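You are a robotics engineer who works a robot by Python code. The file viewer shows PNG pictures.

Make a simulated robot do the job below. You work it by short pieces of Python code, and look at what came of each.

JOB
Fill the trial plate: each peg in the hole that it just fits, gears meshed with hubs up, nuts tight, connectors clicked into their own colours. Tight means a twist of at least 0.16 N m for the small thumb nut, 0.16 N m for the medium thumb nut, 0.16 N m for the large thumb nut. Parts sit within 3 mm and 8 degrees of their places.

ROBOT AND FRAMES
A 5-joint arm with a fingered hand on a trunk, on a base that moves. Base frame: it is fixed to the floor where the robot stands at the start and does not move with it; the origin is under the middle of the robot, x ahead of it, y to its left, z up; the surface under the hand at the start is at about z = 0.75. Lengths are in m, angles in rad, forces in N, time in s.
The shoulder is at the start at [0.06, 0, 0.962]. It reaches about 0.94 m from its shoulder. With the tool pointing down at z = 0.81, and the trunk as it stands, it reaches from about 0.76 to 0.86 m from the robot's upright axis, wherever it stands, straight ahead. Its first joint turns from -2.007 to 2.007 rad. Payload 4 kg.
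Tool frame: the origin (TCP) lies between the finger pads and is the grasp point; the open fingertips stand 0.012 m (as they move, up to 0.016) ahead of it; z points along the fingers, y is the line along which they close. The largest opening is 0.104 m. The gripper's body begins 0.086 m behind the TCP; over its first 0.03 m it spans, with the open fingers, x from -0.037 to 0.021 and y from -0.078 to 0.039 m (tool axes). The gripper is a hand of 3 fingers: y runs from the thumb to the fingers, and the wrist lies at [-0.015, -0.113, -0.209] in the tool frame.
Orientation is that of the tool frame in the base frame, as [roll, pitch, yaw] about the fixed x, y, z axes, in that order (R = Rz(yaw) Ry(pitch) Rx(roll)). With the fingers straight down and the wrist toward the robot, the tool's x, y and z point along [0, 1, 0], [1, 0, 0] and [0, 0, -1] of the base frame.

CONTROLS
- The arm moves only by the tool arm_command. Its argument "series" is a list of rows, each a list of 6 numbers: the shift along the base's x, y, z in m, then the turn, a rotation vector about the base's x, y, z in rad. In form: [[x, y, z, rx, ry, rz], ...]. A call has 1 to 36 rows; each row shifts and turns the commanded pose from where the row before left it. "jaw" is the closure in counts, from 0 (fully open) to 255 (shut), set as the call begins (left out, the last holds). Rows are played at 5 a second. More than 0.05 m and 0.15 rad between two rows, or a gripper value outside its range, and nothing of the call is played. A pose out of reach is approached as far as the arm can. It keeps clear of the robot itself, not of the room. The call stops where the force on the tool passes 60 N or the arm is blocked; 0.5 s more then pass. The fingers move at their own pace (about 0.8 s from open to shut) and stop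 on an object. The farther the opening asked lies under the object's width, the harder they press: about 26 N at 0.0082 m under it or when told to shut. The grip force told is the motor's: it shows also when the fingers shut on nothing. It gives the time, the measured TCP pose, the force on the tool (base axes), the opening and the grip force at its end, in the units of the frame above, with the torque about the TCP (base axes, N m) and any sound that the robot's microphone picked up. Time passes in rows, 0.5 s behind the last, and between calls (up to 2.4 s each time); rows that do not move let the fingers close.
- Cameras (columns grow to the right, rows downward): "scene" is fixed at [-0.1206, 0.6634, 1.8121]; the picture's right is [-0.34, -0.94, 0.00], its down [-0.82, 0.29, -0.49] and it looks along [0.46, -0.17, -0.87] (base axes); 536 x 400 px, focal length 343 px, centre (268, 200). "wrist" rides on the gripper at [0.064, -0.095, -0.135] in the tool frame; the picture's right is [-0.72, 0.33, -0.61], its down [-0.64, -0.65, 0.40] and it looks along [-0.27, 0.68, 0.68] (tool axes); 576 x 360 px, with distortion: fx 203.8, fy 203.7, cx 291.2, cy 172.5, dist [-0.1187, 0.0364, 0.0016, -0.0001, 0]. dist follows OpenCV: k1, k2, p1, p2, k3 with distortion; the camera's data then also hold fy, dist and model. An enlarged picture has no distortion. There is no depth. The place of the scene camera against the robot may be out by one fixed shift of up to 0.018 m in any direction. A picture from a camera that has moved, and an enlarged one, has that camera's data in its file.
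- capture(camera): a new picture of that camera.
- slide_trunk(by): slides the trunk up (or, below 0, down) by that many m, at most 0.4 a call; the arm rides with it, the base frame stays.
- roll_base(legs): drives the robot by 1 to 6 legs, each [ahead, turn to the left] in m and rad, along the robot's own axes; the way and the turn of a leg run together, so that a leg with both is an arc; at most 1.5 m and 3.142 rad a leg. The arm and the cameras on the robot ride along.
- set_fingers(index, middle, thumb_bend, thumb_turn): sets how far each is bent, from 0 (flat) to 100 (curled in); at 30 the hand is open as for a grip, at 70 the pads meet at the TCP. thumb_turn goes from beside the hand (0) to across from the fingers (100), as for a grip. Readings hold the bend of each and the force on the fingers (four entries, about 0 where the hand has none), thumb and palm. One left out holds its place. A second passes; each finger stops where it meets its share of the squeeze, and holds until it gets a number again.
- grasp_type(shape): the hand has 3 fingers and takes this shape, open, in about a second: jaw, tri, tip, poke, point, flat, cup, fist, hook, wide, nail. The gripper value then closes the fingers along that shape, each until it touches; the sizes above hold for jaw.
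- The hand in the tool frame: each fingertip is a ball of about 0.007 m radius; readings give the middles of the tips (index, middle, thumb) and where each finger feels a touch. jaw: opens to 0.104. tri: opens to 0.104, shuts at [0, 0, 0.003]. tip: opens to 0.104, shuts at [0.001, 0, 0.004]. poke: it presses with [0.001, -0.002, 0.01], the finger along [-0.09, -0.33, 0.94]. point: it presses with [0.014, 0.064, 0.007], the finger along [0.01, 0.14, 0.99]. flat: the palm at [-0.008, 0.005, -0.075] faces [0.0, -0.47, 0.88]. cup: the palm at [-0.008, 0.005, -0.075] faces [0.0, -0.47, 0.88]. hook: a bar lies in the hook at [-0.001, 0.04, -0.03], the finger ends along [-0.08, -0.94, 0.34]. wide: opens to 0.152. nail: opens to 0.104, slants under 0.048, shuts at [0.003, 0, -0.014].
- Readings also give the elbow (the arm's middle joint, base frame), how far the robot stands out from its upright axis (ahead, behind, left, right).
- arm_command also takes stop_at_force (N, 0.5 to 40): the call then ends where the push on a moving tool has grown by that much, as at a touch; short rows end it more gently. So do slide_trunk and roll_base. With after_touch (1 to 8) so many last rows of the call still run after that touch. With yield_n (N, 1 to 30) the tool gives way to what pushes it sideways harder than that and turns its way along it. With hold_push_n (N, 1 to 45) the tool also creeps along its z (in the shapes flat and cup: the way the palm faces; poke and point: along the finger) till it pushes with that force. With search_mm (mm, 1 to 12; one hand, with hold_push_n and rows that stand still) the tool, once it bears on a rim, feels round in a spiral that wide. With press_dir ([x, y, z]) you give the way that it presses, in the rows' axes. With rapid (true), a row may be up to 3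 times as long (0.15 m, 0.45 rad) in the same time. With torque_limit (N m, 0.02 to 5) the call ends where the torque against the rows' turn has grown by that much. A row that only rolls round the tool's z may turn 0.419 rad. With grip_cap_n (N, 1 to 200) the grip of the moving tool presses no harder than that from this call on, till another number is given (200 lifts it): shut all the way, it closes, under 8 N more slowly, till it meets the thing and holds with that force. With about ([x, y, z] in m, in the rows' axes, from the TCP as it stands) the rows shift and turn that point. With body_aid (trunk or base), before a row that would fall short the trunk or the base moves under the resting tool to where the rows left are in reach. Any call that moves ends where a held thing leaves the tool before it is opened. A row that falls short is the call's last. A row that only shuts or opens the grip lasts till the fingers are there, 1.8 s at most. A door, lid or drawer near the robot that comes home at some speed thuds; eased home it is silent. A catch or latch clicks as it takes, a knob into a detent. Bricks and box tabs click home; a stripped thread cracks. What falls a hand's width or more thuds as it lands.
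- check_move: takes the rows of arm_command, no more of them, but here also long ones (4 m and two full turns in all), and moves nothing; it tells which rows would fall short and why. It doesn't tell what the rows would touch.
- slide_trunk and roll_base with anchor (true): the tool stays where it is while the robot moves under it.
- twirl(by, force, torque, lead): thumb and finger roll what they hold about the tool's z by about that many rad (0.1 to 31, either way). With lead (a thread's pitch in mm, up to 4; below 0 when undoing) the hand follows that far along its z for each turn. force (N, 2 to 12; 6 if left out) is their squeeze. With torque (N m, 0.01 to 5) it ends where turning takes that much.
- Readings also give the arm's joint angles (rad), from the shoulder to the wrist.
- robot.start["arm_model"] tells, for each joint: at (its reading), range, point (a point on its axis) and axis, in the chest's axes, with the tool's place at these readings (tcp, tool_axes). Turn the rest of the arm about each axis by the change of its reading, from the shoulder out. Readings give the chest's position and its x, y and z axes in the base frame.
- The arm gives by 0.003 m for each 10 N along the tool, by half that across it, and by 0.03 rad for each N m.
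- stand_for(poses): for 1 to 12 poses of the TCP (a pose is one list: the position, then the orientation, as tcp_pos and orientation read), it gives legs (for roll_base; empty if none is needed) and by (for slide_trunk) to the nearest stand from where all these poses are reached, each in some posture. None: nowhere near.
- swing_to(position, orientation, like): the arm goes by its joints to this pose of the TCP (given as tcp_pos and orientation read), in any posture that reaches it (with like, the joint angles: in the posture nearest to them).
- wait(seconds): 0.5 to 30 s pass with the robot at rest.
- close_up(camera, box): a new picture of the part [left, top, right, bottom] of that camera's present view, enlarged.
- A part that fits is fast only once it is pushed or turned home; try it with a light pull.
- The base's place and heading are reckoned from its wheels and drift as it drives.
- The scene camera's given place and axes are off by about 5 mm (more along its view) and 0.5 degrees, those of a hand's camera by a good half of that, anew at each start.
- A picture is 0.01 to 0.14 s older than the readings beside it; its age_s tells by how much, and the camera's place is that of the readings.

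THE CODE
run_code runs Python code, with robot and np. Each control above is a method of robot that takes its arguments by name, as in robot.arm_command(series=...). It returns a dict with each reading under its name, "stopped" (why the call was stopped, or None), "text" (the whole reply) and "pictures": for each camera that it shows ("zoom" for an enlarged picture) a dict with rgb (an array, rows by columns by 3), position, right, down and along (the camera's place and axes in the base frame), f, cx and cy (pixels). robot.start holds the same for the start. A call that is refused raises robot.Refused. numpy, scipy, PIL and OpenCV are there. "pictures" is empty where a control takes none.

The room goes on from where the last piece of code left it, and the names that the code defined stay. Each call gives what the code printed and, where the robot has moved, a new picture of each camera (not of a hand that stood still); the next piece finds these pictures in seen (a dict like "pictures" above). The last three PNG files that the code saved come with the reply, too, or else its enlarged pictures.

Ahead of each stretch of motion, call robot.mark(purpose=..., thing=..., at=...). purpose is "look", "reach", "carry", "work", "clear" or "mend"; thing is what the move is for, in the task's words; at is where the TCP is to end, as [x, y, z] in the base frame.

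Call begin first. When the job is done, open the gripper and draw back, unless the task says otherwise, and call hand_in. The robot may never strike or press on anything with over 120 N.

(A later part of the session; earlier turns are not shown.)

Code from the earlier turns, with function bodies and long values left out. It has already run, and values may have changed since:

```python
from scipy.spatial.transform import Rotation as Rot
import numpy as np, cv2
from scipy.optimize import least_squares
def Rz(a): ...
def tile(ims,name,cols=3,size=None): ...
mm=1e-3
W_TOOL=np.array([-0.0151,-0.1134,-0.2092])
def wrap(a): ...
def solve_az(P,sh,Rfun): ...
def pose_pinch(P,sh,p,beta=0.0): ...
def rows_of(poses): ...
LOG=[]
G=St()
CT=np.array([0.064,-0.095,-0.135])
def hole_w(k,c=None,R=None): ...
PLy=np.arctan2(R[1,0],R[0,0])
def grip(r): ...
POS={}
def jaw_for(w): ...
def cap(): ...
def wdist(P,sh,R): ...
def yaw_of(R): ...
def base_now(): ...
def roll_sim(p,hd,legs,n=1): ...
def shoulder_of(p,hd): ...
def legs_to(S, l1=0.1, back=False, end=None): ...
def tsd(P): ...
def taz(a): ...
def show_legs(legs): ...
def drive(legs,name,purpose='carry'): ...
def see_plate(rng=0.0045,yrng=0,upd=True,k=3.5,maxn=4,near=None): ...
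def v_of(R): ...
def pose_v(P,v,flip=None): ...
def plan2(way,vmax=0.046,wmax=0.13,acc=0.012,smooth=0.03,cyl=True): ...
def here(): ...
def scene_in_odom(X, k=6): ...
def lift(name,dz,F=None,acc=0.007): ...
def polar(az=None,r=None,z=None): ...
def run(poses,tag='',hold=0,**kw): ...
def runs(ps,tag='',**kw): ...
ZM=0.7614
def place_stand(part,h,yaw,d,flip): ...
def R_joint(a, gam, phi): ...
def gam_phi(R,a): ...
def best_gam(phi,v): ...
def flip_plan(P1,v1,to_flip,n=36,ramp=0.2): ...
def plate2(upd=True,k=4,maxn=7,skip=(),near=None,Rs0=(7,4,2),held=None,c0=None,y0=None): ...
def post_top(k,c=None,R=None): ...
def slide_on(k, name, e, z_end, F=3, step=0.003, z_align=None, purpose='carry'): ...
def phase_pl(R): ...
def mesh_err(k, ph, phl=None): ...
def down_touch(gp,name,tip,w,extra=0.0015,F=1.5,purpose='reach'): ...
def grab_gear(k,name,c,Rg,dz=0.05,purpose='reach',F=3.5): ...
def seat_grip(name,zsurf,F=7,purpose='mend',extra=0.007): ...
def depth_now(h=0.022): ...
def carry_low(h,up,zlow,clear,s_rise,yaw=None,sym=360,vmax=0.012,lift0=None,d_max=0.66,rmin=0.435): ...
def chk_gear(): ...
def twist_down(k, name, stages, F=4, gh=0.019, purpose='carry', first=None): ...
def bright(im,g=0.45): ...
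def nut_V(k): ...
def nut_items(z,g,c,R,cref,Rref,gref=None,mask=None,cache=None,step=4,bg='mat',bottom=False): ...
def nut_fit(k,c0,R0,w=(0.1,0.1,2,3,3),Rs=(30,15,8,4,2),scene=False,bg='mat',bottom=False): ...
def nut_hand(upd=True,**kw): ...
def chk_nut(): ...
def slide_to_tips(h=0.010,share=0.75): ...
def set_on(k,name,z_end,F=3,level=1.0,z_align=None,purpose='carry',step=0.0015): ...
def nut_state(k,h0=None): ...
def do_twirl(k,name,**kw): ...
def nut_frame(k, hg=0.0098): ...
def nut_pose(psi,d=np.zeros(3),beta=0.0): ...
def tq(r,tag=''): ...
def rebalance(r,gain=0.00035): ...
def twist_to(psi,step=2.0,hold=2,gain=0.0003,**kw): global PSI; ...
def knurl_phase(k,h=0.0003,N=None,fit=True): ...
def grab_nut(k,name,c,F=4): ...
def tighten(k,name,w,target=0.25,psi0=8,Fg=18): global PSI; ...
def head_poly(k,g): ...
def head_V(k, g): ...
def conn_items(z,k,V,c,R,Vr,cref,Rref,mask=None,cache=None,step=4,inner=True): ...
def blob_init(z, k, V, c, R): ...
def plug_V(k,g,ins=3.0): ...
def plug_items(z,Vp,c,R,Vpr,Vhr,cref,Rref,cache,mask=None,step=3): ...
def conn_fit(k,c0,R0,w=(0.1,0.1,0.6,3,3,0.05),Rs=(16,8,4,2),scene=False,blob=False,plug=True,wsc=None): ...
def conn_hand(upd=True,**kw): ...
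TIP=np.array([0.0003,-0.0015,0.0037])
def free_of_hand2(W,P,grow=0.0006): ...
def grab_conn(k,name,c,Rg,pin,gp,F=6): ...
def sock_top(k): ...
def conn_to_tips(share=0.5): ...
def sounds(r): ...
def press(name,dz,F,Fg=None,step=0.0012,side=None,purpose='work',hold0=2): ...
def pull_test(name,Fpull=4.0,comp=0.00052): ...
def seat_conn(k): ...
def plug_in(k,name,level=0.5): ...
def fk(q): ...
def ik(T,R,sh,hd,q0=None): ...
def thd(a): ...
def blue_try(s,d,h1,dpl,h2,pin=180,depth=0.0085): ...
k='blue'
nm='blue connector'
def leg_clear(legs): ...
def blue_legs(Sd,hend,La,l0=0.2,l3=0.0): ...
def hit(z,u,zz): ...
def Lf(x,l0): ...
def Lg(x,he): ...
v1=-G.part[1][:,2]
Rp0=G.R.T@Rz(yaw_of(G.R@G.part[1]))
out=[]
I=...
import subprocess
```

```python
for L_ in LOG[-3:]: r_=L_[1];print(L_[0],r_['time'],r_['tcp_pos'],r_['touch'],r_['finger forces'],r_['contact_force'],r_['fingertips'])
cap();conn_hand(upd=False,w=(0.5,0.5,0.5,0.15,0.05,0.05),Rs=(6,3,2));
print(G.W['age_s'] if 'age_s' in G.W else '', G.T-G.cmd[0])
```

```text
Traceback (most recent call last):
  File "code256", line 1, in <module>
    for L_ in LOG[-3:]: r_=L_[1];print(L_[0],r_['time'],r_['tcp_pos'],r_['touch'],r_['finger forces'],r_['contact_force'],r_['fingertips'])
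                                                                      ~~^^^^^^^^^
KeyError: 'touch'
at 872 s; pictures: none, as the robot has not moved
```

```python
for L_ in LOG[-3:]: print(L_[0],[l for l in L_[1]['text'].split('\n') if l.split(':')[0] in('time','tcp_pos','touch','finger forces','contact_force','fingertips','heard')])
cap();conn_hand(upd=False,w=(0.5,0.5,0.5,0.15,0.05,0.05),Rs=(6,3,2));
print(G.W['age_s'] if 'age_s' in G.W else '', G.T-G.cmd[0])
```

```text
down blue connector ['time: 868.6', 'tcp_pos: [0.2013, 0.7309, 0.7861]', 'contact_force: [0.9, 0.3, 0.2]', 'finger forces: [0.0, 0.0, 0.0, 0.0, 0.1, 0.0]', 'fingertips: [[-0.0006, 0.0222, 0.0047], [-0.0092, -0.004, -0.0472], [0.0007, -0.0226, 0.0026]]']
close ['time: 870.6', 'tcp_pos: [0.2013, 0.7308, 0.7861]', 'contact_force: [-0.1, 0.0, 0.2]', 'finger forces: [5.7, 0.0, 0.0, 0.0, 5.7, 0.0]', 'fingertips: [[-0.0005, 0.0132, 0.0042], [-0.0076, -0.0042, -0.0544], [-0.0012, -0.0151, 0.0026]]', 'touch: [[-0.0002, 0.0088, 0.0041], -, [-0.0006, -0.0089, 0.0033]]']
lift ['time: 872.2', 'tcp_pos: [0.2012, 0.7323, 0.8545]', 'contact_force: [0.4, -0.2, -0.5]', 'finger forces: [9.5, 0.1, 0.0, 0.0, 9.5, 0.0]', 'fingertips: [[-0.0005, 0.0132, 0.0042], [-0.0076, -0.0034, -0.0574], [-0.0003, -0.014, 0.0027]]', 'touch: [[0.0001, 0.0096, 0.0045], -, [-0.0007, -0.009, 0.0027]]']
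blue fit [ 0.06 -0.03 -0.07 -0.05  0.01 -0.02] 137 141 0.16 sd [0.17 0.08 0.28 0.26 0.15 0.21] lean [2.7 1. ] z 0.8258
  o [-4.35 -0.63 28.29] grip point [-0.3  0.3  7.5]
0.127 [-0.0003  0.0012  0.0006]
at 872 s; pictures: 1641_zoom.png
```

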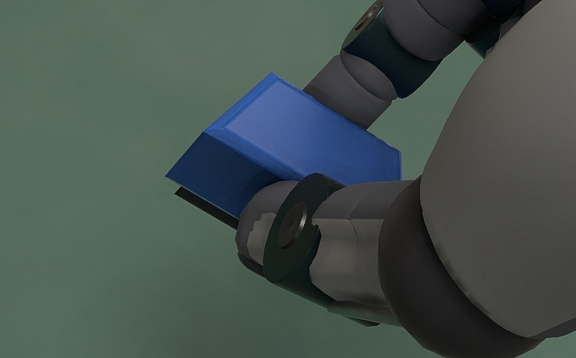

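```python
o,Rp=G.part;p0,v0=here();foot=G.T+G.R@o;v1=-Rp[:,2];v1=v0+0.7*(v1-v_of(G.R));v1/=np.linalg.norm(v1)
dz=foot[2]-0.7608
P1=p0+[0,0,-(dz-0.004)]
robot.mark(purpose='mend',thing=nm,at=(p0+[0,0,-dz]).tolist())
r=runs(plan2([(p0,v0),(P1,v1)],acc=0.005,vmax=0.018),'lower');grip(r);cap()
conn_hand(w=(0.5,0.5,0.5,0.15,0.05,0.05),Rs=(12,6,3,2));tile(G.ims,'a.png',2)
```

```text
w 0.012 F 10.3 tips [[-0.5, 13.2, 4.2], [-7.6, -3.4, -57.4], [-0.3, -14.0, 2.7]] touch [[-0.8, 9.4, 4.3], None, [0.7, -9.0, 2.7]] ff [9.3, 0.1, 0.1, 0.0, 9.3, 0.1] f [1.0, 0.2, 0.4] tq [0.0, -0.05, 0.0]
blue fit [-0.19  0.22 -2.41 -0.37  0.18 -0.86] 113 141 0.16 sd [0.2  0.08 0.3  0.27 0.19 0.23] lean [0.8 0.5] z 0.7629
  o [-4.67 -1.03 30.61] grip point [-0.5 -0.1  9.8]
at 874 s; pictures: scene, wrist, a.png
```

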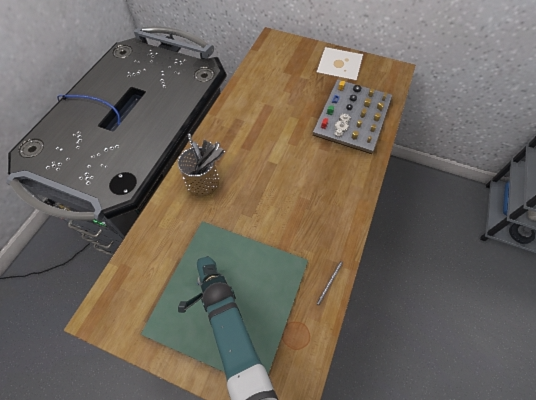

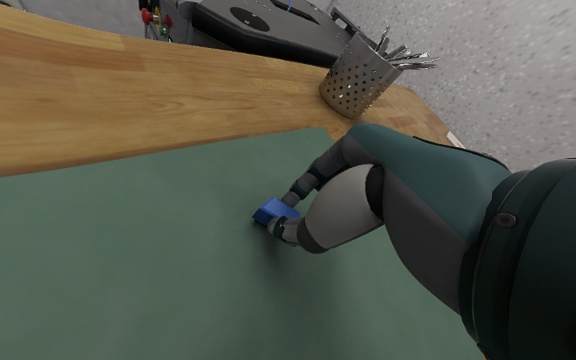

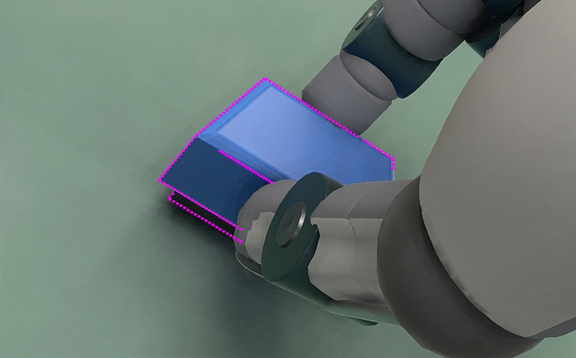

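```python
p0,v0=here()
robot.mark(purpose='mend',thing=nm,at=(p0+[0,0,-0.003]).tolist())
r=run([(P,pose_v(P,v0)) for P in (p0+[0,0,-0.0012*i] for i in(1,2,3))],'touch down',stop_at_force=2.0);print(r['stopped']);grip(r);cap()
conn_hand(w=(0.5,0.5,0.5,0.15,0.05,0.05),Rs=(12,6,3,2));tile(G.ims,'a.png',2)
print(subprocess.run("grep -n -i 'creep\|slip' lib*.py | head -20; wc printed.txt",shell=True,capture_output=True,text=True).stdout)
for i,L_ in enumerate(LOG):
    if L_[0]=='lift':
        r_=L_[1];g=lambda r_,n:[l.split(': ')[1] for l in r_['text'].split('\n') if l.split(':')[0]==n]
        print(i,g(r_,'time'),g(LOG[i-1][1],'time'),g(r_,'gripper_width'),g(r_,'grasp_force'),g(r_,'shape'),g(r_,'joint angles'),g(r_,'bend'),g(r_,'finger forces'))
```

```text
code259:5: SyntaxWarning: invalid escape sequence '\|'
  print(subprocess.run("grep -n -i 'creep\|slip' lib*.py | head -20; wc printed.txt",shell=True,capture_output=True,text=True).stdout)
stopped in row 3: the force on the tool changed by as much as was asked; the commanded pose now lies on the row's line, as far along as the tool got
w 0.012 F 9.8 tips [[-0.5, 13.2, 4.2], [-7.6, -3.4, -57.4], [-0.3, -14.0, 2.7]] touch [[-0.2, 9.4, 3.2], None, [0.3, -9.2, 3.2]] ff [9.3, 0.1, 0.0, 0.0, 9.5, 0.0] f [-0.6, -1.0, 0.4] tq [0.0, -0.02, 0.02]
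blue fit [ 0.05  0.07  0.08  0.56 -0.17 -0.05] 114 141 0.18 sd [0.23 0.08 0.34 0.28 0.19 0.24] lean [0.7 0. ] z 0.7624
  o [-4.39 -0.95 30.59] grip point [-0.4 -0.   9.8]
0 0 0 printed.txt

9 ['27.5'] ['26.2'] ['0.0106'] ['4.0'] ['tip'] ['[0.07, 0.443, 0.0, 2.014, 0.0, 0.014, 0.328]'] ['[66.0, 98.0, 63.0, 100.0]'] ['[4.5, 0.1, 0.0, 0.0, 4.4, 0.0]']
19 ['52.5'] ['51.0'] ['0.0136'] ['7.1'] ['tip'] ['[-1.52, 0.463, 0.0, 1.754, 0.0, 0.283, 0.003]'] ['[63.0, 100.0, 63.0, 100.0]'] ['[7.1, 0.0, 0.1, 0.0, 7.0, 0.1]']
26 ['65.7'] ['64.1'] ['0.0058'] ['11.1'] ['tip'] ['[-1.482, 0.442, 0.0, 2.136, 0.0, -0.19, -0.641]'] ['[67.0, 100.0, 67.0, 100.0]'] ['[10.1, 0.0, 0.0, 0.0, 10.0, 0.0]']
37 ['94.4'] ['93.5'] ['0.0249'] ['6.9'] ['tip'] ['[-1.51, 1.171, 0.0, 0.942, 0.0, 0.309, 0.534]'] ['[61.0, 100.0, 60.0, 100.0]'] ['[5.6, 0.0, 0.0, 0.0, 5.7, 0.1]']
38 ['98.4'] ['94.4'] ['0.0224'] ['9.9'] ['tip'] ['[-1.374, 0.524, 0.0, 2.023, 0.0, -0.122, 0.536]'] ['[61.0, 100.0, 62.0, 100.0]'] ['[8.3, 0.0, 0.1, 0.0, 8.7, 0.1]']
44 ['119.0'] ['117.3'] ['0.0252'] ['8.5'] ['tip'] ['[-0.873, 1.035, 0.0, 1.173, 0.0, 0.29, 0.003]'] ['[60.0, 100.0, 61.0, 100.0]'] ['[7.5, 0.0, 0.0, 0.0, 7.3, 0.0]']
66 ['192.9'] ['190.6'] ['0.0142'] ['12.4'] ['tip'] ['[-1.63, 0.843, 0.0, 1.466, 0.0, 0.061, 0.681]'] ['[65.0, 100.0, 61.0, 100.0]'] ['[10.8, 0.1, 0.0, 0.0, 10.8, 0.0]']
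78 ['227.5'] ['225.4'] ['0.0148'] ['10.0'] ['tip'] ['[-1.571, 0.497, 0.0, 2.244, 0.0, -0.466, 0.88]'] ['[63.0, 100.0, 65.0, 100.0]'] ['[8.7, 0.1, 0.1, 0.1, 8.6, 0.0]']
89 ['264.3'] ['262.0'] ['0.0147'] ['11.9'] ['tip'] ['[-1.721, 0.398, 0.0, 2.206, 0.0, -0.157, -0.45]'] ['[65.0, 100.0, 62.0, 100.0]'] ['[11.7, 0.0, 0.0, 0.0, 11.8, 0.0]']
99 ['287.5'] ['286.0'] ['0.0063'] ['11.2'] ['jaw'] ['[-1.77, 0.744, 0.0, 1.555, 0.0, 0.176, -0.302]'] ['[70.0, 67.0, 66.0, 100.0]'] ['[7.4, 7.2, 0.0, 0.0, 9.5, 0.0]']
111 ['317.3'] ['315.6'] ['0.0124'] ['11.5'] ['tip'] ['[-1.777, 1.082, 0.0, 0.956, 0.0, 0.38, 0.548]'] ['[67.0, 100.0, 65.0, 100.0]'] ['[11.1, 0.1, 0.1, 0.0, 11.1, 0.0]']
121 ['350.5'] ['348.9'] ['0.0115'] ['11.8'] ['tip'] ['[-1.044, 0.84, 0.0, 1.358, 0.0, 0.281, 0.267]'] ['[67.0, 100.0, 63.0, 100.0]'] ['[11.4, 0.0, 0.0, 0.1, 11.3, 0.1]']
133 ['391.6'] ['390.2'] ['0.0169'] ['4.1'] ['tip'] ['[-1.485, 1.175, 0.0, 0.78, 0.0, 0.545, -0.002]'] ['[66.0, 98.0, 62.0, 100.0]'] ['[2.5, 0.1, 0.1, 0.0, 2.6, 0.0]']
142 ['421.6'] ['420.2'] ['0.0121'] ['6.4'] ['tip'] ['[-1.222, 0.73, 0.0, 1.627, 0.0, 0.141, 0.002]'] ['[65.0, 100.0, 64.0, 100.0]'] ['[6.4, 0.1, 0.1, 0.0, 6.5, 0.1]']
147 ['428.8'] ['427.2'] ['0.0196'] ['3.5'] ['tip'] ['[-1.216, 0.738, 0.0, 1.621, 0.0, 0.138, 0.003]'] ['[64.0, 98.0, 63.0, 100.0]'] ['[1.9, 0.1, 0.0, 0.0, 1.9, 0.1]']
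206 ['761.6'] ['760.3'] ['0.0204'] ['10.0'] ['tip'] ['[-1.545, 0.846, 0.0, 1.541, 0.0, -0.044, 0.752]'] ['[62.0, 100.0, 61.0, 100.0]'] ['[9.8, 0.1, 0.0, 0.1, 9.7, 0.0]']
220 ['800.3'] ['798.9'] ['0.0162'] ['9.6'] ['tip'] ['[-1.414, 0.634, 0.0, 2.061, 0.0, -0.426, 0.888]'] ['[64.0, 100.0, 63.0, 100.0]'] ['[10.4, 0.1, 0.1, 0.1, 10.5, 0.0]']
235 ['836.2'] ['834.7'] ['0.012'] ['9.7'] ['tip'] ['[-1.475, 0.635, 0.0, 1.789, 0.0, 0.049, 0.305]'] ['[65.0, 100.0, 63.0, 100.0]'] ['[9.2, 0.0, 0.0, 0.1, 9.2, 0.1]']
250 ['872.2'] ['870.6'] ['0.0119'] ['10.3'] ['tip'] ['[-1.82, 1.103, 0.0, 0.871, 0.0, 0.504, 0.283]'] ['[64.0, 100.0, 65.0, 100.0]'] ['[9.5, 0.1, 0.0, 0.0, 9.5, 0.0]']
at 875 s; pictures: scene, wrist, a.png
```

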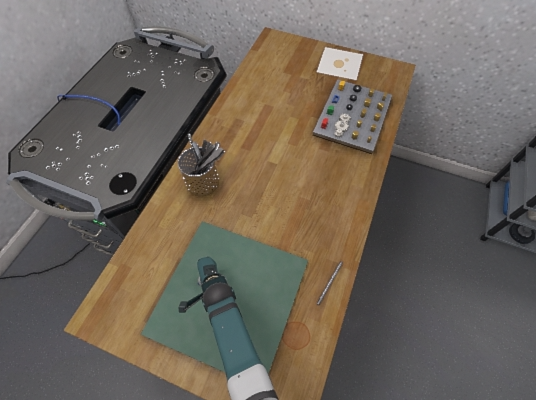

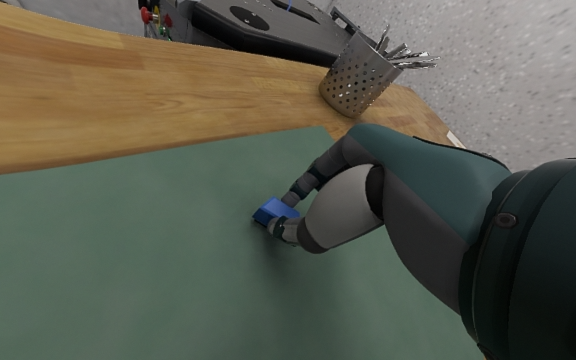

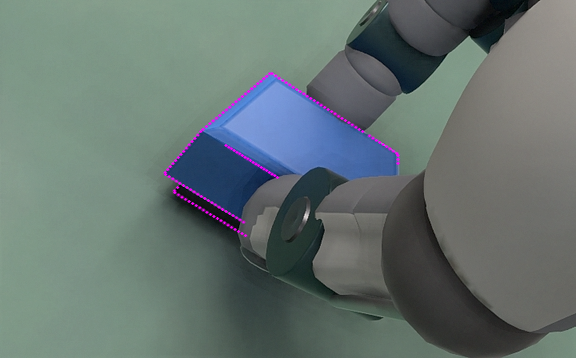

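```python
c=G.T+G.R@G.part[0];Rg=G.R@G.part[1];c[2]=0.7613
POS[k]=[c[:2].copy(),yaw_of(Rg)]
robot.mark(purpose='mend',thing=nm,at=(G.cmd[0]+[0,0,-0.009]).tolist())
r=run([],'open',hold=2,jaw=jaw_for(0.026),grip_cap_n=200);cap()
c,Rg=conn_fit(k,c,Rz(yaw_of(Rg)),Rs=(16,8,4,2),w=(0.1,0.1,1.0,3,3,0.05));I=list(G.ims)
print(c,POS[k],np.degrees(yaw_of(Rg)-POS[k][1]),G.T-G.cmd[0]);tile(I,'a.png',1)
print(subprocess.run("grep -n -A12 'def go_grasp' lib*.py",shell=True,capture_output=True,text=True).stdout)
```

```text
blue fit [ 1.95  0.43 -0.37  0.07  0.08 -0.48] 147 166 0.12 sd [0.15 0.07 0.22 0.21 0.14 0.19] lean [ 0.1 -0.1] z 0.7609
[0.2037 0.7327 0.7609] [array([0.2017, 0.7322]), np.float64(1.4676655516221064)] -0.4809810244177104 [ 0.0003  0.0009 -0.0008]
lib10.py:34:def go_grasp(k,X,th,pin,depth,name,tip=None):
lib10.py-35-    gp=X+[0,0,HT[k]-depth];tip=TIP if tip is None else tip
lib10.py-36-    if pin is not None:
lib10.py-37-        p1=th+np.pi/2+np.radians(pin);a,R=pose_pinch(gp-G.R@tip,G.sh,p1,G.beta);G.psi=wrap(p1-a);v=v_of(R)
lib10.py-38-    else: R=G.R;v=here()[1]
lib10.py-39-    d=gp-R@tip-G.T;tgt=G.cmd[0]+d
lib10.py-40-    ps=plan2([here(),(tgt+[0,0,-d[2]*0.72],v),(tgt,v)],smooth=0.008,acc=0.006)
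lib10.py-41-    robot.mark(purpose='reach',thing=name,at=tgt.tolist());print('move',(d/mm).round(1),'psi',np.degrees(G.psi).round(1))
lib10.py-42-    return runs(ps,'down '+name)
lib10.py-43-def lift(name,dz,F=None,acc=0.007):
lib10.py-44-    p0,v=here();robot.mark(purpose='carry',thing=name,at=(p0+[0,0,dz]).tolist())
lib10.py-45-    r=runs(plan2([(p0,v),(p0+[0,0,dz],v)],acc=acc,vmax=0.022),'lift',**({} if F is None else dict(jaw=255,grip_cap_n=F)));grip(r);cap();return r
at 876 s; pictures: scene, wrist, a.png
```

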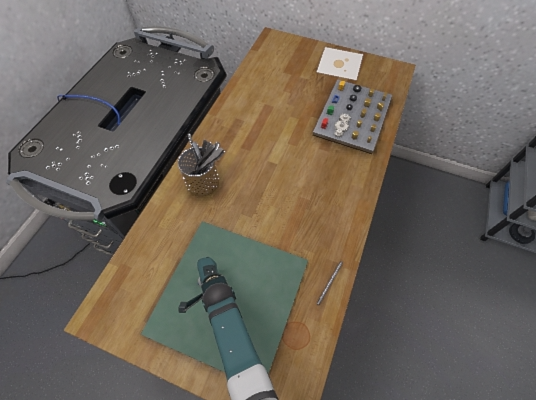

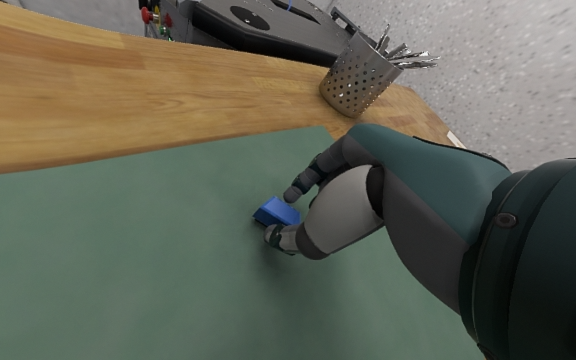

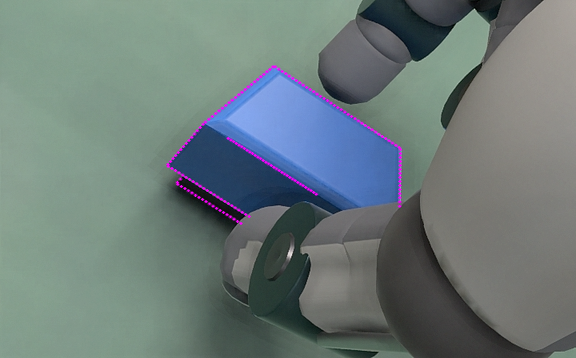

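```python
G.gp=np.array([0,0,0.0188]);gp=np.r_[c[:2],ZM]+[0,0,G.gp[2]]
p1=yaw_of(Rg)+np.pi/2+np.pi;a,R=pose_pinch(gp-G.R@TIP,G.sh,p1,0.0);G.psi=wrap(p1-a);v=v_of(R)
d=gp-R@TIP-G.T;tgt=G.cmd[0]+d;print((d/mm).round(1),np.degrees(G.psi))
robot.mark(purpose='mend',thing=nm,at=tgt.tolist())
r=runs(plan2([here(),(tgt,v)],acc=0.005),'down')
r=run([],'close',hold=4,jaw=255,grip_cap_n=10);grip(r);cap()
Rp=G.R.T@Rz(yaw_of(Rg));G.part=(TIP-Rp@G.gp,Rp);conn_hand(w=(0.3,0.3,0.6,0.5,0.5,0.05),Rs=(24,12,6,3,2));I=list(G.ims)
p0,v=here();robot.mark(purpose='carry',thing=nm,at=(p0+[0,0,0.02]).tolist())
r=runs(plan2([(p0,v),(p0+[0,0,0.02],v)],acc=0.003,vmax=0.007),'lift');grip(r);cap()
conn_hand(w=(0.5,0.5,0.5,0.15,0.05,0.05),Rs=(24,12,6,3,2));tile(I+G.ims,'a.png',2)
```

```text
[ 2.1 -0.  -7.8] -13.862977172196954
w 0.012 F 10.4 tips [[1.0, 12.5, 3.6], [-8.0, -3.5, -54.7], [0.4, -16.2, 3.6]] touch [[0.0, 8.4, 4.8], None, [-0.4, -10.5, 2.9]] ff [9.4, 0.0, 0.0, 0.0, 9.4, 0.0] f [0.12, -0.03, 0.24] tq [-0.02, -0.04, -0.04]
blue fit [0.34 0.   0.72 0.17 1.26 1.07] 128 142 0.13 sd [0.16 0.08 0.24 0.25 0.17 0.2 ] lean [ 1.3 -0.2] z 0.7614
  o [-2.98 -1.54 21.47] grip point [ 0.5 -1.2  3. ]
w 0.012 F 10.1 tips [[1.0, 12.5, 3.6], [-7.5, -3.4, -58.1], [0.4, -16.2, 3.6]] touch [[-0.7, 7.3, 3.6], None, [0.0, -10.1, 2.8]] ff [9.6, 0.0, 0.1, 0.1, 9.6, 0.0] f [0.0, -0.5, -1.2] tq [0.02, -0.01, -0.01]
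blue fit [ 0.25  0.09 -0.24  0.17  0.16 -0.46] 140 143 0.11 sd [0.15 0.07 0.23 0.24 0.14 0.19] lean [ 1.2 -0.4] z 0.7831
  o [-2.85 -1.36 21.74] grip point [ 0.6 -1.   3.3]
at 881 s; pictures: scene, wrist, a.png
```

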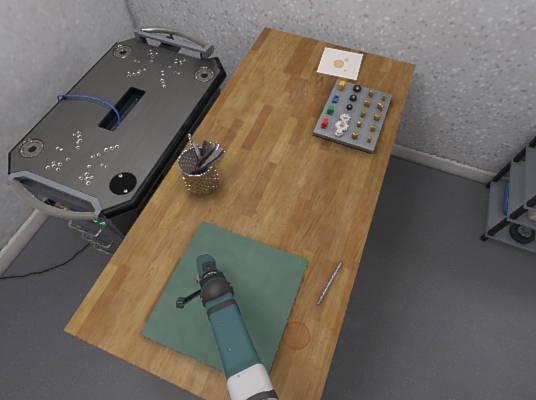

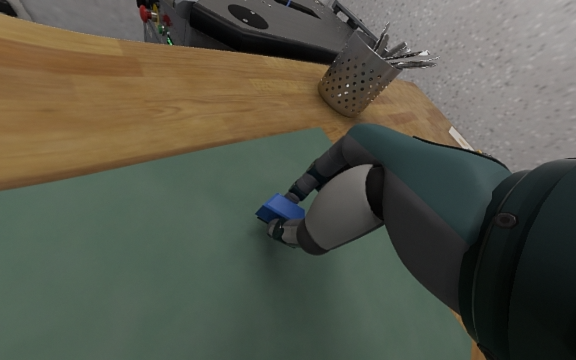

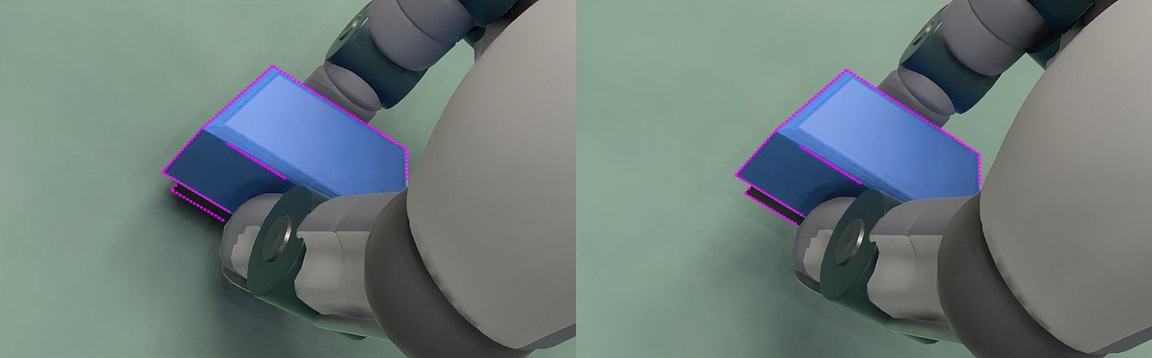

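```python
p0,v0=here();P1=polar(None,0.64,0.85);v1=-G.part[1][:,2]
ps=plan2([(p0,v0),(p0+[0,0,0.018],v0),(P1,v0)],vmax=0.012,acc=0.003,smooth=0.02)
robot.mark(purpose='carry',thing=nm,at=P1.tolist());print(len(ps))
r=runs(ps,'carry');grip(r);cap()
conn_hand(w=(0.5,0.5,0.5,0.15,0.05,0.05),Rs=(24,12,6,3,2));tile(G.ims,'a.png',2)
v1=-G.part[1][:,2]
for d in(0.02,0.04,0.06):
    a2,S,T2,R2=place_stand(G.part,hole_w(k),PLy,d,True);q2,_=ik(T2,R2,S,thd(-88));print(d,taz(a2).round(1),tsd(S).round(3),np.degrees(q2).round(0),np.linalg.norm((T2-S)[:2]))
```

```text
18
Traceback (most recent call last):
  File "code262", line 4, in <module>
    r=runs(ps,'carry');grip(r);cap()
  File "code89", line 10, in runs
    if 'out of reach' in r['text']: resync();raise RuntimeError([l for l in r['text'].split('\n') if 'out of reach' in l])
                                             ^^^^^^^^^^^^^^^^^^^^^^^^^^^^^^^^^^^^^^^^^^^^^^^^^^^^^^^^^^^^^^^^^^^^^^^^^^^^^
RuntimeError: ["out of reach, approached as far as the arm can: row 15 (row 15: the arm would meet the robot's body; short by 0.008 m and 0.0 rad)"]
at 884 s; pictures: scene, wrist
```

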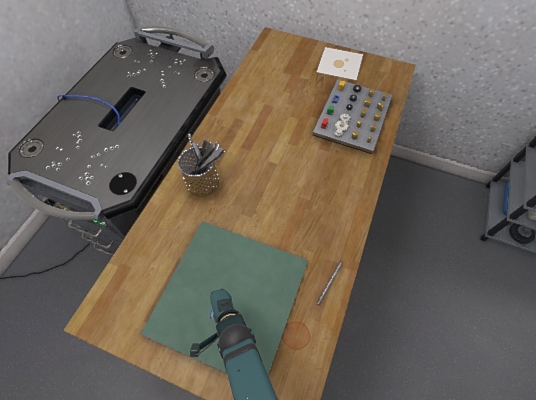

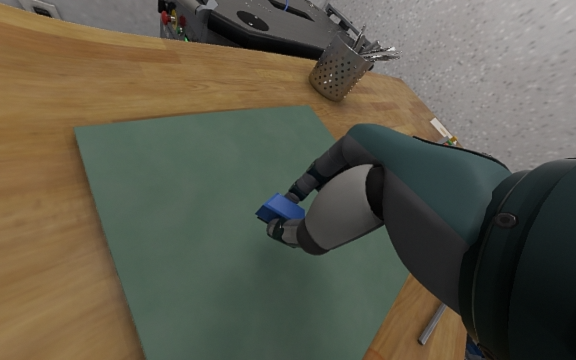

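```python
grip(G.r);cap();print(G.r['joint angles'],G.r['tcp_pos'],G.cmd[0],np.linalg.norm((G.cmd[0]-G.sh)[:2]))
conn_hand(w=(0.5,0.5,0.5,0.15,0.05,0.05),Rs=(24,12,6,3,2));tile(G.ims,'a.png',2)
v1=-G.part[1][:,2]
for d in(0.02,0.04,0.06):
    a2,S,T2,R2=place_stand(G.part,hole_w(k),PLy,d,True);q2,_=ik(T2,R2,S,thd(-88));print(d,taz(a2).round(1),tsd(S).round(3),np.degrees(q2).round(0),np.linalg.norm((T2-S)[:2]))
az0=np.arctan2(*(G.cmd[0]-G.sh)[1::-1])
for da,r_ in((0,0.50),(-5,0.50),(-8,0.51),(-8,0.52)):
    P1=polar(az0+np.radians(da),r_,0.85);ps=flip_plan(P1,v1,True)
    print(robot.check_move(series=rows_of([G.cmd]+ps))['text'][:200]);print(np.degrees(ik(*ps[-1],G.sh,base_now()[1])[0]).round(0),tsd(P1))
    print([tuple(np.degrees(ik(*p_,G.sh,base_now()[1])[0][:2]).round(0).astype(int).tolist()) for p_ in ps[::5]])
```

```text
w 0.0112 F 10.0 tips [[0.2, 12.1, 4.2], [-7.5, -3.4, -58.1], [0.4, -16.2, 3.6]] touch [[1.0, 7.6, 4.2], None, [-0.7, -9.5, 3.4]] ff [9.4, 0.0, 0.0, 0.0, 9.5, 0.0] f [-0.1, -0.4, 0.4] tq [-0.01, 0.02, 0.0]
[-1.812, 0.738, 0.0, 1.6, 0.0, 0.131, 0.304] [0.0821, 0.7114, 0.8449] [0.0821 0.7114 0.8449] 0.6610027474950464
blue fit [ 0.18 -0.01 -0.16  0.01  0.27 -0.1 ] 142 145 0.08 sd [0.15 0.07 0.22 0.24 0.13 0.19] lean [ 1.3 -0.3] z 0.823
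  o [-2.88 -1.27 21.89] grip point [ 0.5 -0.8  3.4]
0.02 12.4 [[0.645 0.02 ]] [-100.   73.   41.  106. -164.] 0.5480074785968714
0.04 12.4 [[0.641 0.04 ]] [-100.   67.   52.  100. -164.] 0.5275493079537095
0.06 12.4 [[0.636 0.06 ]] [-100.   63.   61.   96. -164.] 0.5070928566043321
J7 17 -> -163, lean 39 -> -40 end check 0.01
max row 0.0055 0.142 wrist [np.float64(0.536), np.float64(0.53), np.float64(0.54), np.float64(0.582), np.float64(0.636), np.float64(0.654), np.float64(0.64), np.float64(0.627)] tilt [1, 10, 28, 39, 37, 25, 8, 0]
would fall short: row 4, 5, 6, 7, 8, 9, 10, 11, 12, 13, 14, 15, 16, 17, 18, 19, 20, 21, 22, 23, 24, 25, 26, 27, 28, 29, 30, 31, 32, 33 (row 4: the arm would meet the robot's body; short by 0.003 m and
[-109.   56.   64.   99. -163.] [[-0.5129  0.4842]]
[(-104, 42), (-105, 41), (-106, 40), (-108, 45), (-110, 56), (-110, 62), (-109, 59), (-109, 56)]
J7 17 -> -163, lean 39 -> -40 end check 0.01
max row 0.0057 0.139 wrist [np.float64(0.536), np.float64(0.53), np.float64(0.539), np.float64(0.582), np.float64(0.635), np.float64(0.654), np.float64(0.639), np.float64(0.627)] tilt [1, 10, 28, 39, 37, 25, 8, 0]
would fall short: row 4, 5, 6, 7, 8, 9, 10, 11, 12, 13, 14, 15, 16, 17, 18, 19, 20, 21, 22, 23, 24, 25, 26, 27, 28, 29, 30, 31, 32, 33 (row 4: the arm would meet the robot's body; short by 0.003 m and
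[-104.   56.   64.   99. -163.] [[-0.4809  0.4545]]
[(-104, 42), (-104, 41), (-105, 40), (-106, 45), (-107, 56), (-106, 62), (-105, 59), (-104, 56)]
J7 17 -> -163, lean 39 -> -40 end check 0.01
max row 0.0058 0.138 wrist [np.float64(0.536), np.float64(0.531), np.float64(0.541), np.float64(0.585), np.float64(0.64), np.float64(0.661), np.float64(0.649), np.float64(0.637)] tilt [1, 10, 28, 39, 37, 25, 8, 0]
would fall short: row 4, 5, 6, 7, 8, 9, 10, 11, 12, 13, 15, 17, 19, 20, 21, 22, 23, 24, 25, 26, 27, 28, 29, 30, 31, 32, 34 (row 4: the arm would meet the robot's body; short by 0.003 m and 0.052 rad; 
[-101.   58.   61.  101. -163.] [[-0.4555  0.4421]]
[(-104, 42), (-104, 41), (-105, 41), (-105, 46), (-105, 57), (-104, 64), (-102, 61), (-101, 58)]
J7 17 -> -163, lean 39 -> -40 end check 0.01
max row 0.0055 0.138 wrist [np.float64(0.536), np.float64(0.532), np.float64(0.544), np.float64(0.59), np.float64(0.647), np.float64(0.669), np.float64(0.658), np.float64(0.647)] tilt [1, 10, 28, 39, 37, 25, 8, 0]
would fall short: row 4, 5, 6, 7, 8, 9, 10, 11, 12, 13, 15, 17, 19, 20, 21, 22, 23, 24, 25, 26, 27, 28, 29, 30, 31, 32, 34 (row 4: the arm would meet the robot's body; short by 0.003 m and 0.052 rad; 
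[-101.   60.   56.  103. -163.] [[-0.4481  0.4487]]
[(-104, 42), (-104, 41), (-105, 41), (-105, 46), (-105, 58), (-104, 66), (-102, 63), (-101, 60)]
at 884 s; pictures: scene, wrist, a.png
```

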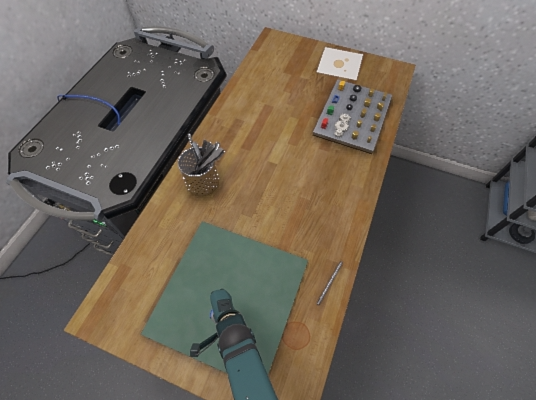

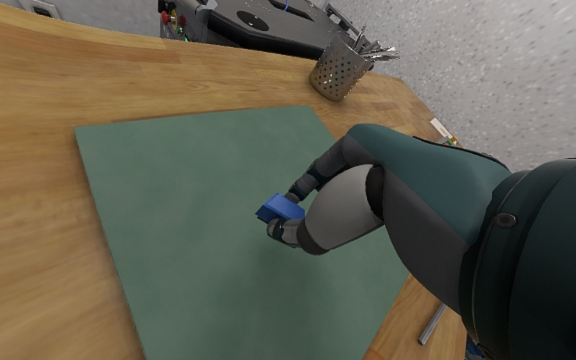

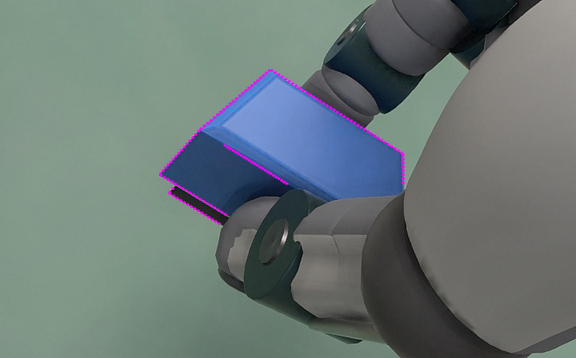

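```python
def flip_plan2(P1,v1,n=42,ramp=0.2):
    P0,R0=G.cmd;a0,_=solve_az(P0,G.sh,lambda a:R0);g0,f0=gam_phi(R0,a0);R1=pose_v(P1,v1,True);a1,_=solve_az(P1,G.sh,lambda a:R1);g1,f1=gam_phi(R1,a1)
    rho=lambda P,R:np.linalg.norm((P+R@W_TOOL-G.sh)[:2]);r0,r1=rho(P0,R0),rho(P1,R1)
    v0=v_of(R0);t=(np.arange(n)+0.5)/n;sp=np.minimum(1,np.minimum(t,1-t)/ramp+0.05);u=np.cumsum(sp)/sp.sum();ps=[]
    for s_ in u:
        f=f0+(f1-f0)*s_;v=v0+(v1-v0)*s_;g=best_gam(f,v/np.linalg.norm(v));a=a0+wrap(a1-a0)*s_;R=R_joint(a,g,f);rr_=r0+(r1-r0)*s_
        P=G.sh+rr_*np.array([np.cos(a),np.sin(a),0])-R@W_TOOL;P[2]=P0[2]+(P1[2]-P0[2])*s_
        a,R=solve_az(P,G.sh,lambda a:R_joint(a,g,f));ps.append((P,R))
    rows=np.array(rows_of([G.cmd]+ps));print('max row',np.linalg.norm(rows[:,:3],axis=1).max().round(4),np.linalg.norm(rows[:,3:],axis=1).max().round(3),'end',np.linalg.norm(ps[-1][0]-P1).round(4))
    return ps
P1=polar(az0+np.radians(-8),0.52,0.85)
ps=flip_plan2(P1,v1,36)
print(robot.check_move(series=rows_of([G.cmd]+ps))['text'][:250])
print([tuple(np.degrees(ik(*p_,G.sh,base_now()[1])[0]).round(0).astype(int).tolist()) for p_ in ps[::5]]);print([tsd(p_[0])[0].round(2).tolist() for p_ in ps[::5]])
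print('camera z',[round((P+R@CT)[2],3) for P,R in ps[::4]])
```

```text
max row 0.0142 0.136 end 0.0
every row is in reach
fingertips at the last pose, as now bent (base frame): [[-0.062, 0.617, 0.848], [-0.043, 0.634, 0.908], [-0.034, 0.613, 0.849]]
[(-104, 42, 92, 7, 17), (-104, 43, 89, 10, 0), (-103, 44, 84, 23, -30), (-103, 46, 78, 46, -61), (-102, 50, 73, 72, -91), (-101, 55, 66, 90, -122), (-101, 59, 60, 100, -151), (-101, 60, 56, 103, -163)]
[[-0.41, 0.61], [-0.4, 0.6], [-0.39, 0.57], [-0.41, 0.52], [-0.44, 0.46], [-0.45, 0.43], [-0.45, 0.44], [-0.45, 0.45]]
camera z [np.float64(0.989), np.float64(0.982), np.float64(0.976), np.float64(0.984), np.float64(1.007), np.float64(1.024), np.float64(1.022), np.float64(1.008), np.float64(0.995)]
at 884 s; pictures: scene, wrist
```

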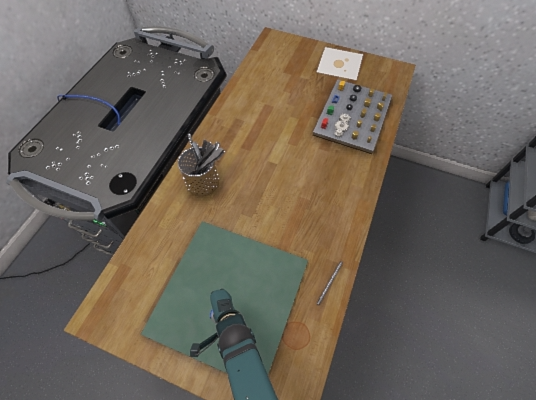

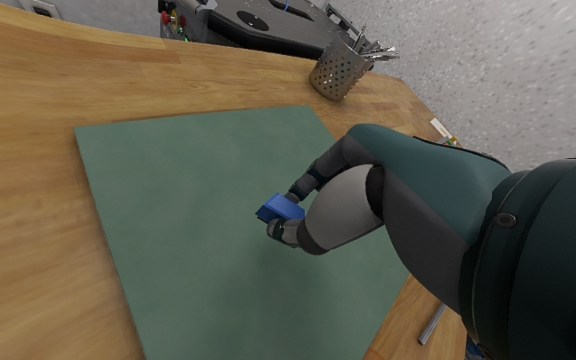

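```python
ps=flip_plan2(P1,v1,48)
robot.mark(purpose='carry',thing=nm,at=P1.tolist())
g0=G.part[0]+G.part[1]@G.gp
r=runs(ps[:24],'turn over');grip(r);cap()
pp=conn_hand(w=(0.5,0.5,0.5,0.1,0.1,0.1),Rs=(24,12,6,3,2),upd=False);I=list(G.ims)
sl=np.linalg.norm(pp[0]+pp[1]@G.gp-g0);print('slip',sl)
if sl<0.003:
    r=runs(ps[24:],'turn over');G.flip=True;grip(r);cap()
    conn_hand(w=(0.5,0.5,0.5,0.1,0.1,0.05),Rs=(24,12,6,3,2));I+=G.ims
tile(I,'a.png',2)
```

```text
max row 0.0107 0.102 end 0.0
w 0.0112 F 10.2 tips [[0.2, 12.1, 4.2], [-7.5, -3.4, -58.1], [-0.6, -15.1, 3.2]] touch [[0.1, 8.6, 4.0], None, [-0.8, -10.0, 2.8]] ff [9.6, 0.0, 0.0, 0.0, 9.5, 0.0] f [-0.9, -0.2, -0.9] tq [0.01, -0.01, 0.0]
blue fit [ 0.02  0.02 -0.08 -0.12 -0.32 -0.26] 146 149 0.19 sd [0.1  0.04 0.35 0.14 0.34 0.15] lean [-4.4 39.9] z 0.8316
  o [-2.93 -1.25 21.93] grip point [ 0.5 -0.7  3.5]
slip 7.87020665222413e-05
w 0.0112 F 10.2 tips [[0.2, 12.1, 4.2], [-7.5, -3.4, -58.1], [-0.6, -15.1, 3.2]] touch [[0.5, 7.4, 3.7], None, [0.0, -10.1, 2.5]] ff [9.6, 0.1, 0.1, 0.0, 9.5, 0.0] f [0.6, 0.0, -0.3] tq [0.0, -0.01, 0.04]
blue fit [-0.07 -0.03 -0.01 -0.07 -0.57 -0.31] 123 148 0.17 sd [0.24 0.1  0.35 0.28 0.28 0.24] lean [-1.1  0.1] z 0.8276
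  o [-2.85 -1.41 21.9 ] grip point [ 0.6 -0.7  3.4]
at 894 s; pictures: scene, wrist, a.png
```

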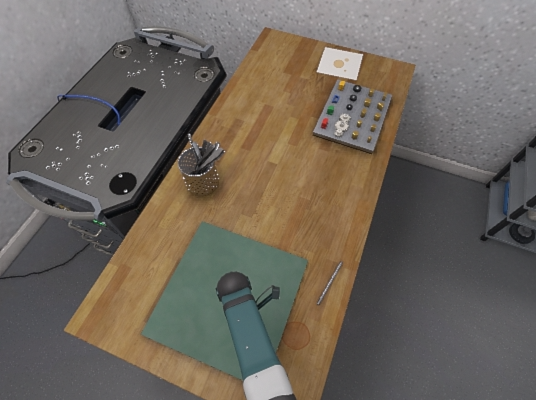

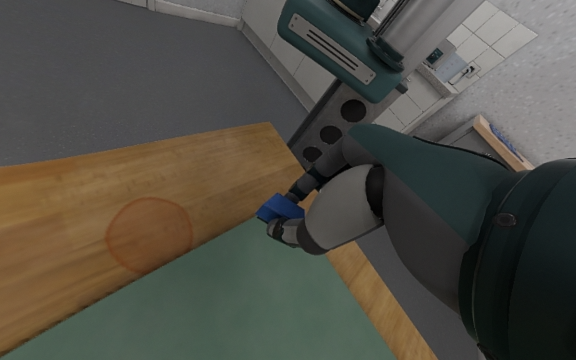

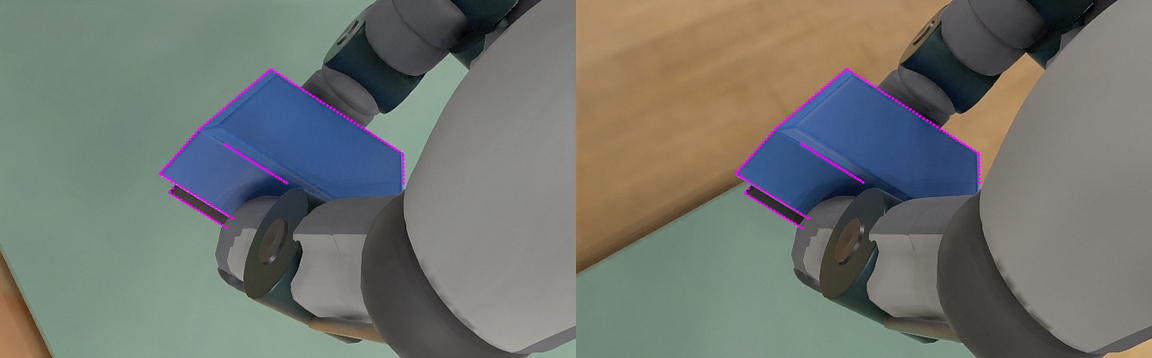

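```python
a2,S,T2,R2=place_stand(G.part,hole_w(k),PLy,0.04,True);print(taz(a2),tsd(S))
p,hd=base_now()
Lf=lambda x,La:[[La,float(x[0])],[float(x[1]),0.0]]
for La in(0.56,0.60,0.64):
    s=least_squares(lambda x:shoulder_of(*roll_sim(p,hd,Lf(x,La))[-1])[:2]-S[:2],[1.1,1.0]);legs=Lf(s.x,La);show_legs(legs);print(np.round(leg_clear(legs),3))
La=0.62;s=least_squares(lambda x:shoulder_of(*roll_sim(p,hd,Lf(x,La))[-1])[:2]-S[:2],[1.1,1.0]);legs=Lf(s.x,La);print(np.round(leg_clear(legs),3))
```

```text
12.60427917612505 [[0.6427 0.04  ]]
legs [[0.56, 1.092], [0.976, 0.0]] axis s -0.84 0.58 d -0.08 0.11 end [0.583 0.033] heading -83.8
 hand [[-0.45, 0.44], [-0.46, 0.44], [0.03, 0.49], [0.51, 0.54]]
[ 0.369  0.409 -0.076]
legs [[0.6, 1.108], [0.942, 0.0]] axis s -0.83 0.58 d -0.09 0.1 end [0.583 0.033] heading -82.9
 hand [[-0.44, 0.43], [-0.43, 0.43], [0.04, 0.48], [0.51, 0.54]]
[ 0.369  0.41  -0.088]
legs [[0.64, 1.124], [0.908, 0.0]] axis s -0.83 0.58 d -0.1 0.1 end [0.583 0.032] heading -82.0
 hand [[-0.43, 0.42], [-0.4, 0.41], [0.05, 0.48], [0.5, 0.54]]
[ 0.369  0.411 -0.101]
[ 0.369  0.41  -0.095]
at 894 s; pictures: none, as the robot has not moved
```

```python
La=0.64;s=least_squares(lambda x:shoulder_of(*roll_sim(p,hd,Lf(x,La))[-1])[:2]-S[:2],[1.1,1.0]);legs=Lf(s.x,La)
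r=drive(legs[:1],nm,'carry');grip(r);cap()
conn_hand(w=(0.5,0.5,0.5,0.1,0.1,0.05),Rs=(24,12,6,3,2));tile(G.ims,'a.png',2)
a2,S,T2,R2=place_stand(G.part,hole_w(k),PLy,0.04,True);print(taz(a2),tsd(S),tsd(G.sh),taz(base_now()[1]))
legs=legs_to(S,0.3);show_legs(legs);print(leg_clear(legs))
```

```text
legs [[0.64, 1.124]] axis s -0.83 -0.32 d -0.1 0.1 end [-0.316 -0.095] heading -82.0
 hand [[-0.43, 0.42], [-0.4, 0.41]]
drove None t 4.0 landed off [ 3.6 -3.6] 0.52 [-0.297, 0.114, -0.554] [-0.2987, 0.1127, 1.0424]
w 0.0111 F 10.0 tips [[0.2, 12.1, 4.2], [-7.5, -3.4, -58.1], [-0.6, -15.1, 3.2]] touch [[0.0, 8.0, 4.5], None, [-0.2, -10.2, 4.5]] ff [9.3, 0.1, 0.1, 0.0, 9.3, 0.1] f [0.6, 0.3, -1.0] tq [-0.03, 0.04, -0.02]
blue fit [ 0.25  0.25  0.36 -0.26  0.38 -0.04] 132 149 0.13 sd [0.15 0.13 0.26 0.21 0.25 0.22] lean [-0.  -0.8] z 0.8276
  o [-2.79 -1.6  21.55] grip point [ 0.7 -1.1  3.1]
12.953690691770637 [[0.6456 0.04  ]] [[-0.2517 -0.0869]] -81.44450277381749
legs [[0.3, -0.01], [0.606, 0.0]] axis s -0.28 0.59 d -0.09 0.03 end [0.586 0.032] heading -82.0
 hand [[-0.25, 0.43], [-0.1, 0.45], [0.2, 0.5], [0.5, 0.54]]
(np.float64(0.49561456188781033), np.float64(0.40865375350792016), np.float64(-0.0936337619646243))
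at 898 s; pictures: scene, wrist, a.png
```

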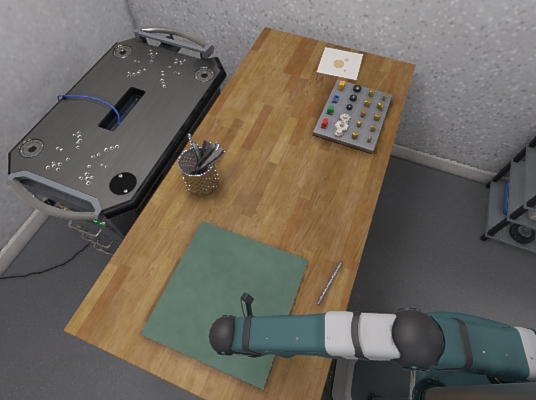

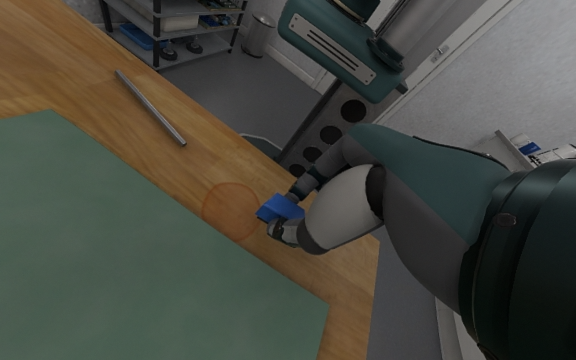

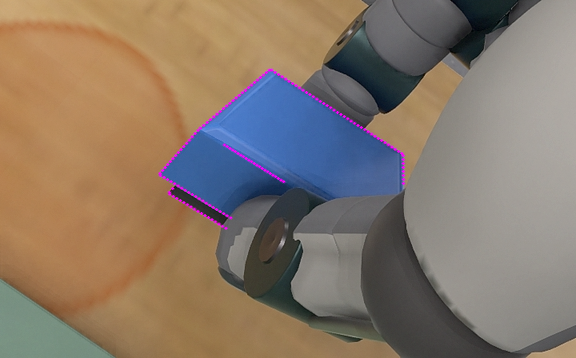

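```python
r=drive([legs[0],[legs[1][0]-0.11,0.0]],nm,'carry');grip(r);cap()
see_plate(rng=0.025,yrng=2.0)
plate2(held=G.V0);I=list(G.ims);conn_hand(w=(0.5,0.5,0.5,0.1,0.1,0.05),Rs=(24,12,6,3,2))
for d in(0.04,):
    a2,S,T2,R2=place_stand(G.part,hole_w(k),PLy,d,True);print(d,taz(a2).round(1),tsd(S).round(3),wdist(T2,S,R2).round(3))
print(tsd(G.sh),taz(base_now()[1]))
tile(I[:5]+G.ims,'a.png',3)
```

```text
legs [[0.3, -0.01], [0.496, 0.0]] axis s -0.28 0.48 d -0.09 0.02 end [0.477 0.016] heading -82.0
 hand [[-0.25, 0.43], [-0.1, 0.45], [0.15, 0.49], [0.39, 0.52]]
drove None t 4.8 landed off [-11.  -0.] 0.24 [0.3633, -0.3111, -0.559] [0.3635, -0.3124, 1.0429]
w 0.0111 F 9.7 tips [[0.2, 12.1, 4.2], [-7.5, -3.4, -58.1], [-0.6, -15.1, 3.2]] touch [[0.1, 8.2, 3.9], None, [-0.1, -10.6, 2.6]] ff [9.3, 0.0, 0.0, 0.0, 9.3, 0.0] f [1.1, -0.2, -0.7] tq [-0.01, -0.03, -0.01]
plate shift [9.9 0.1 0.1] yaw 0.72 tilt [ 0.17 -0.17] score 0.83 410 424 0.17 sd [0.08 0.12 0.17]
plate2 shift [ 0.33 -0.35 -0.2 ] tilt [ 0.13 -0.12] yaw 0.13 1732 2110 0.4 sd [0.02 0.03 0.04]
blue fit [-0.24 -0.21 -0.43  0.06 -0.19  0.07] 129 149 0.19 sd [0.16 0.16 0.32 0.2  0.26 0.24] lean [-0.3 -0.8] z 0.8274
  o [-2.9  -1.36 21.97] grip point [ 0.5 -0.8  3.5]
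0.04 12.7 [[0.643 0.04 ]] 0.658
[[0.5134 0.0113]] -82.61477851143465
at 903 s; pictures: scene, wrist, a.png
```

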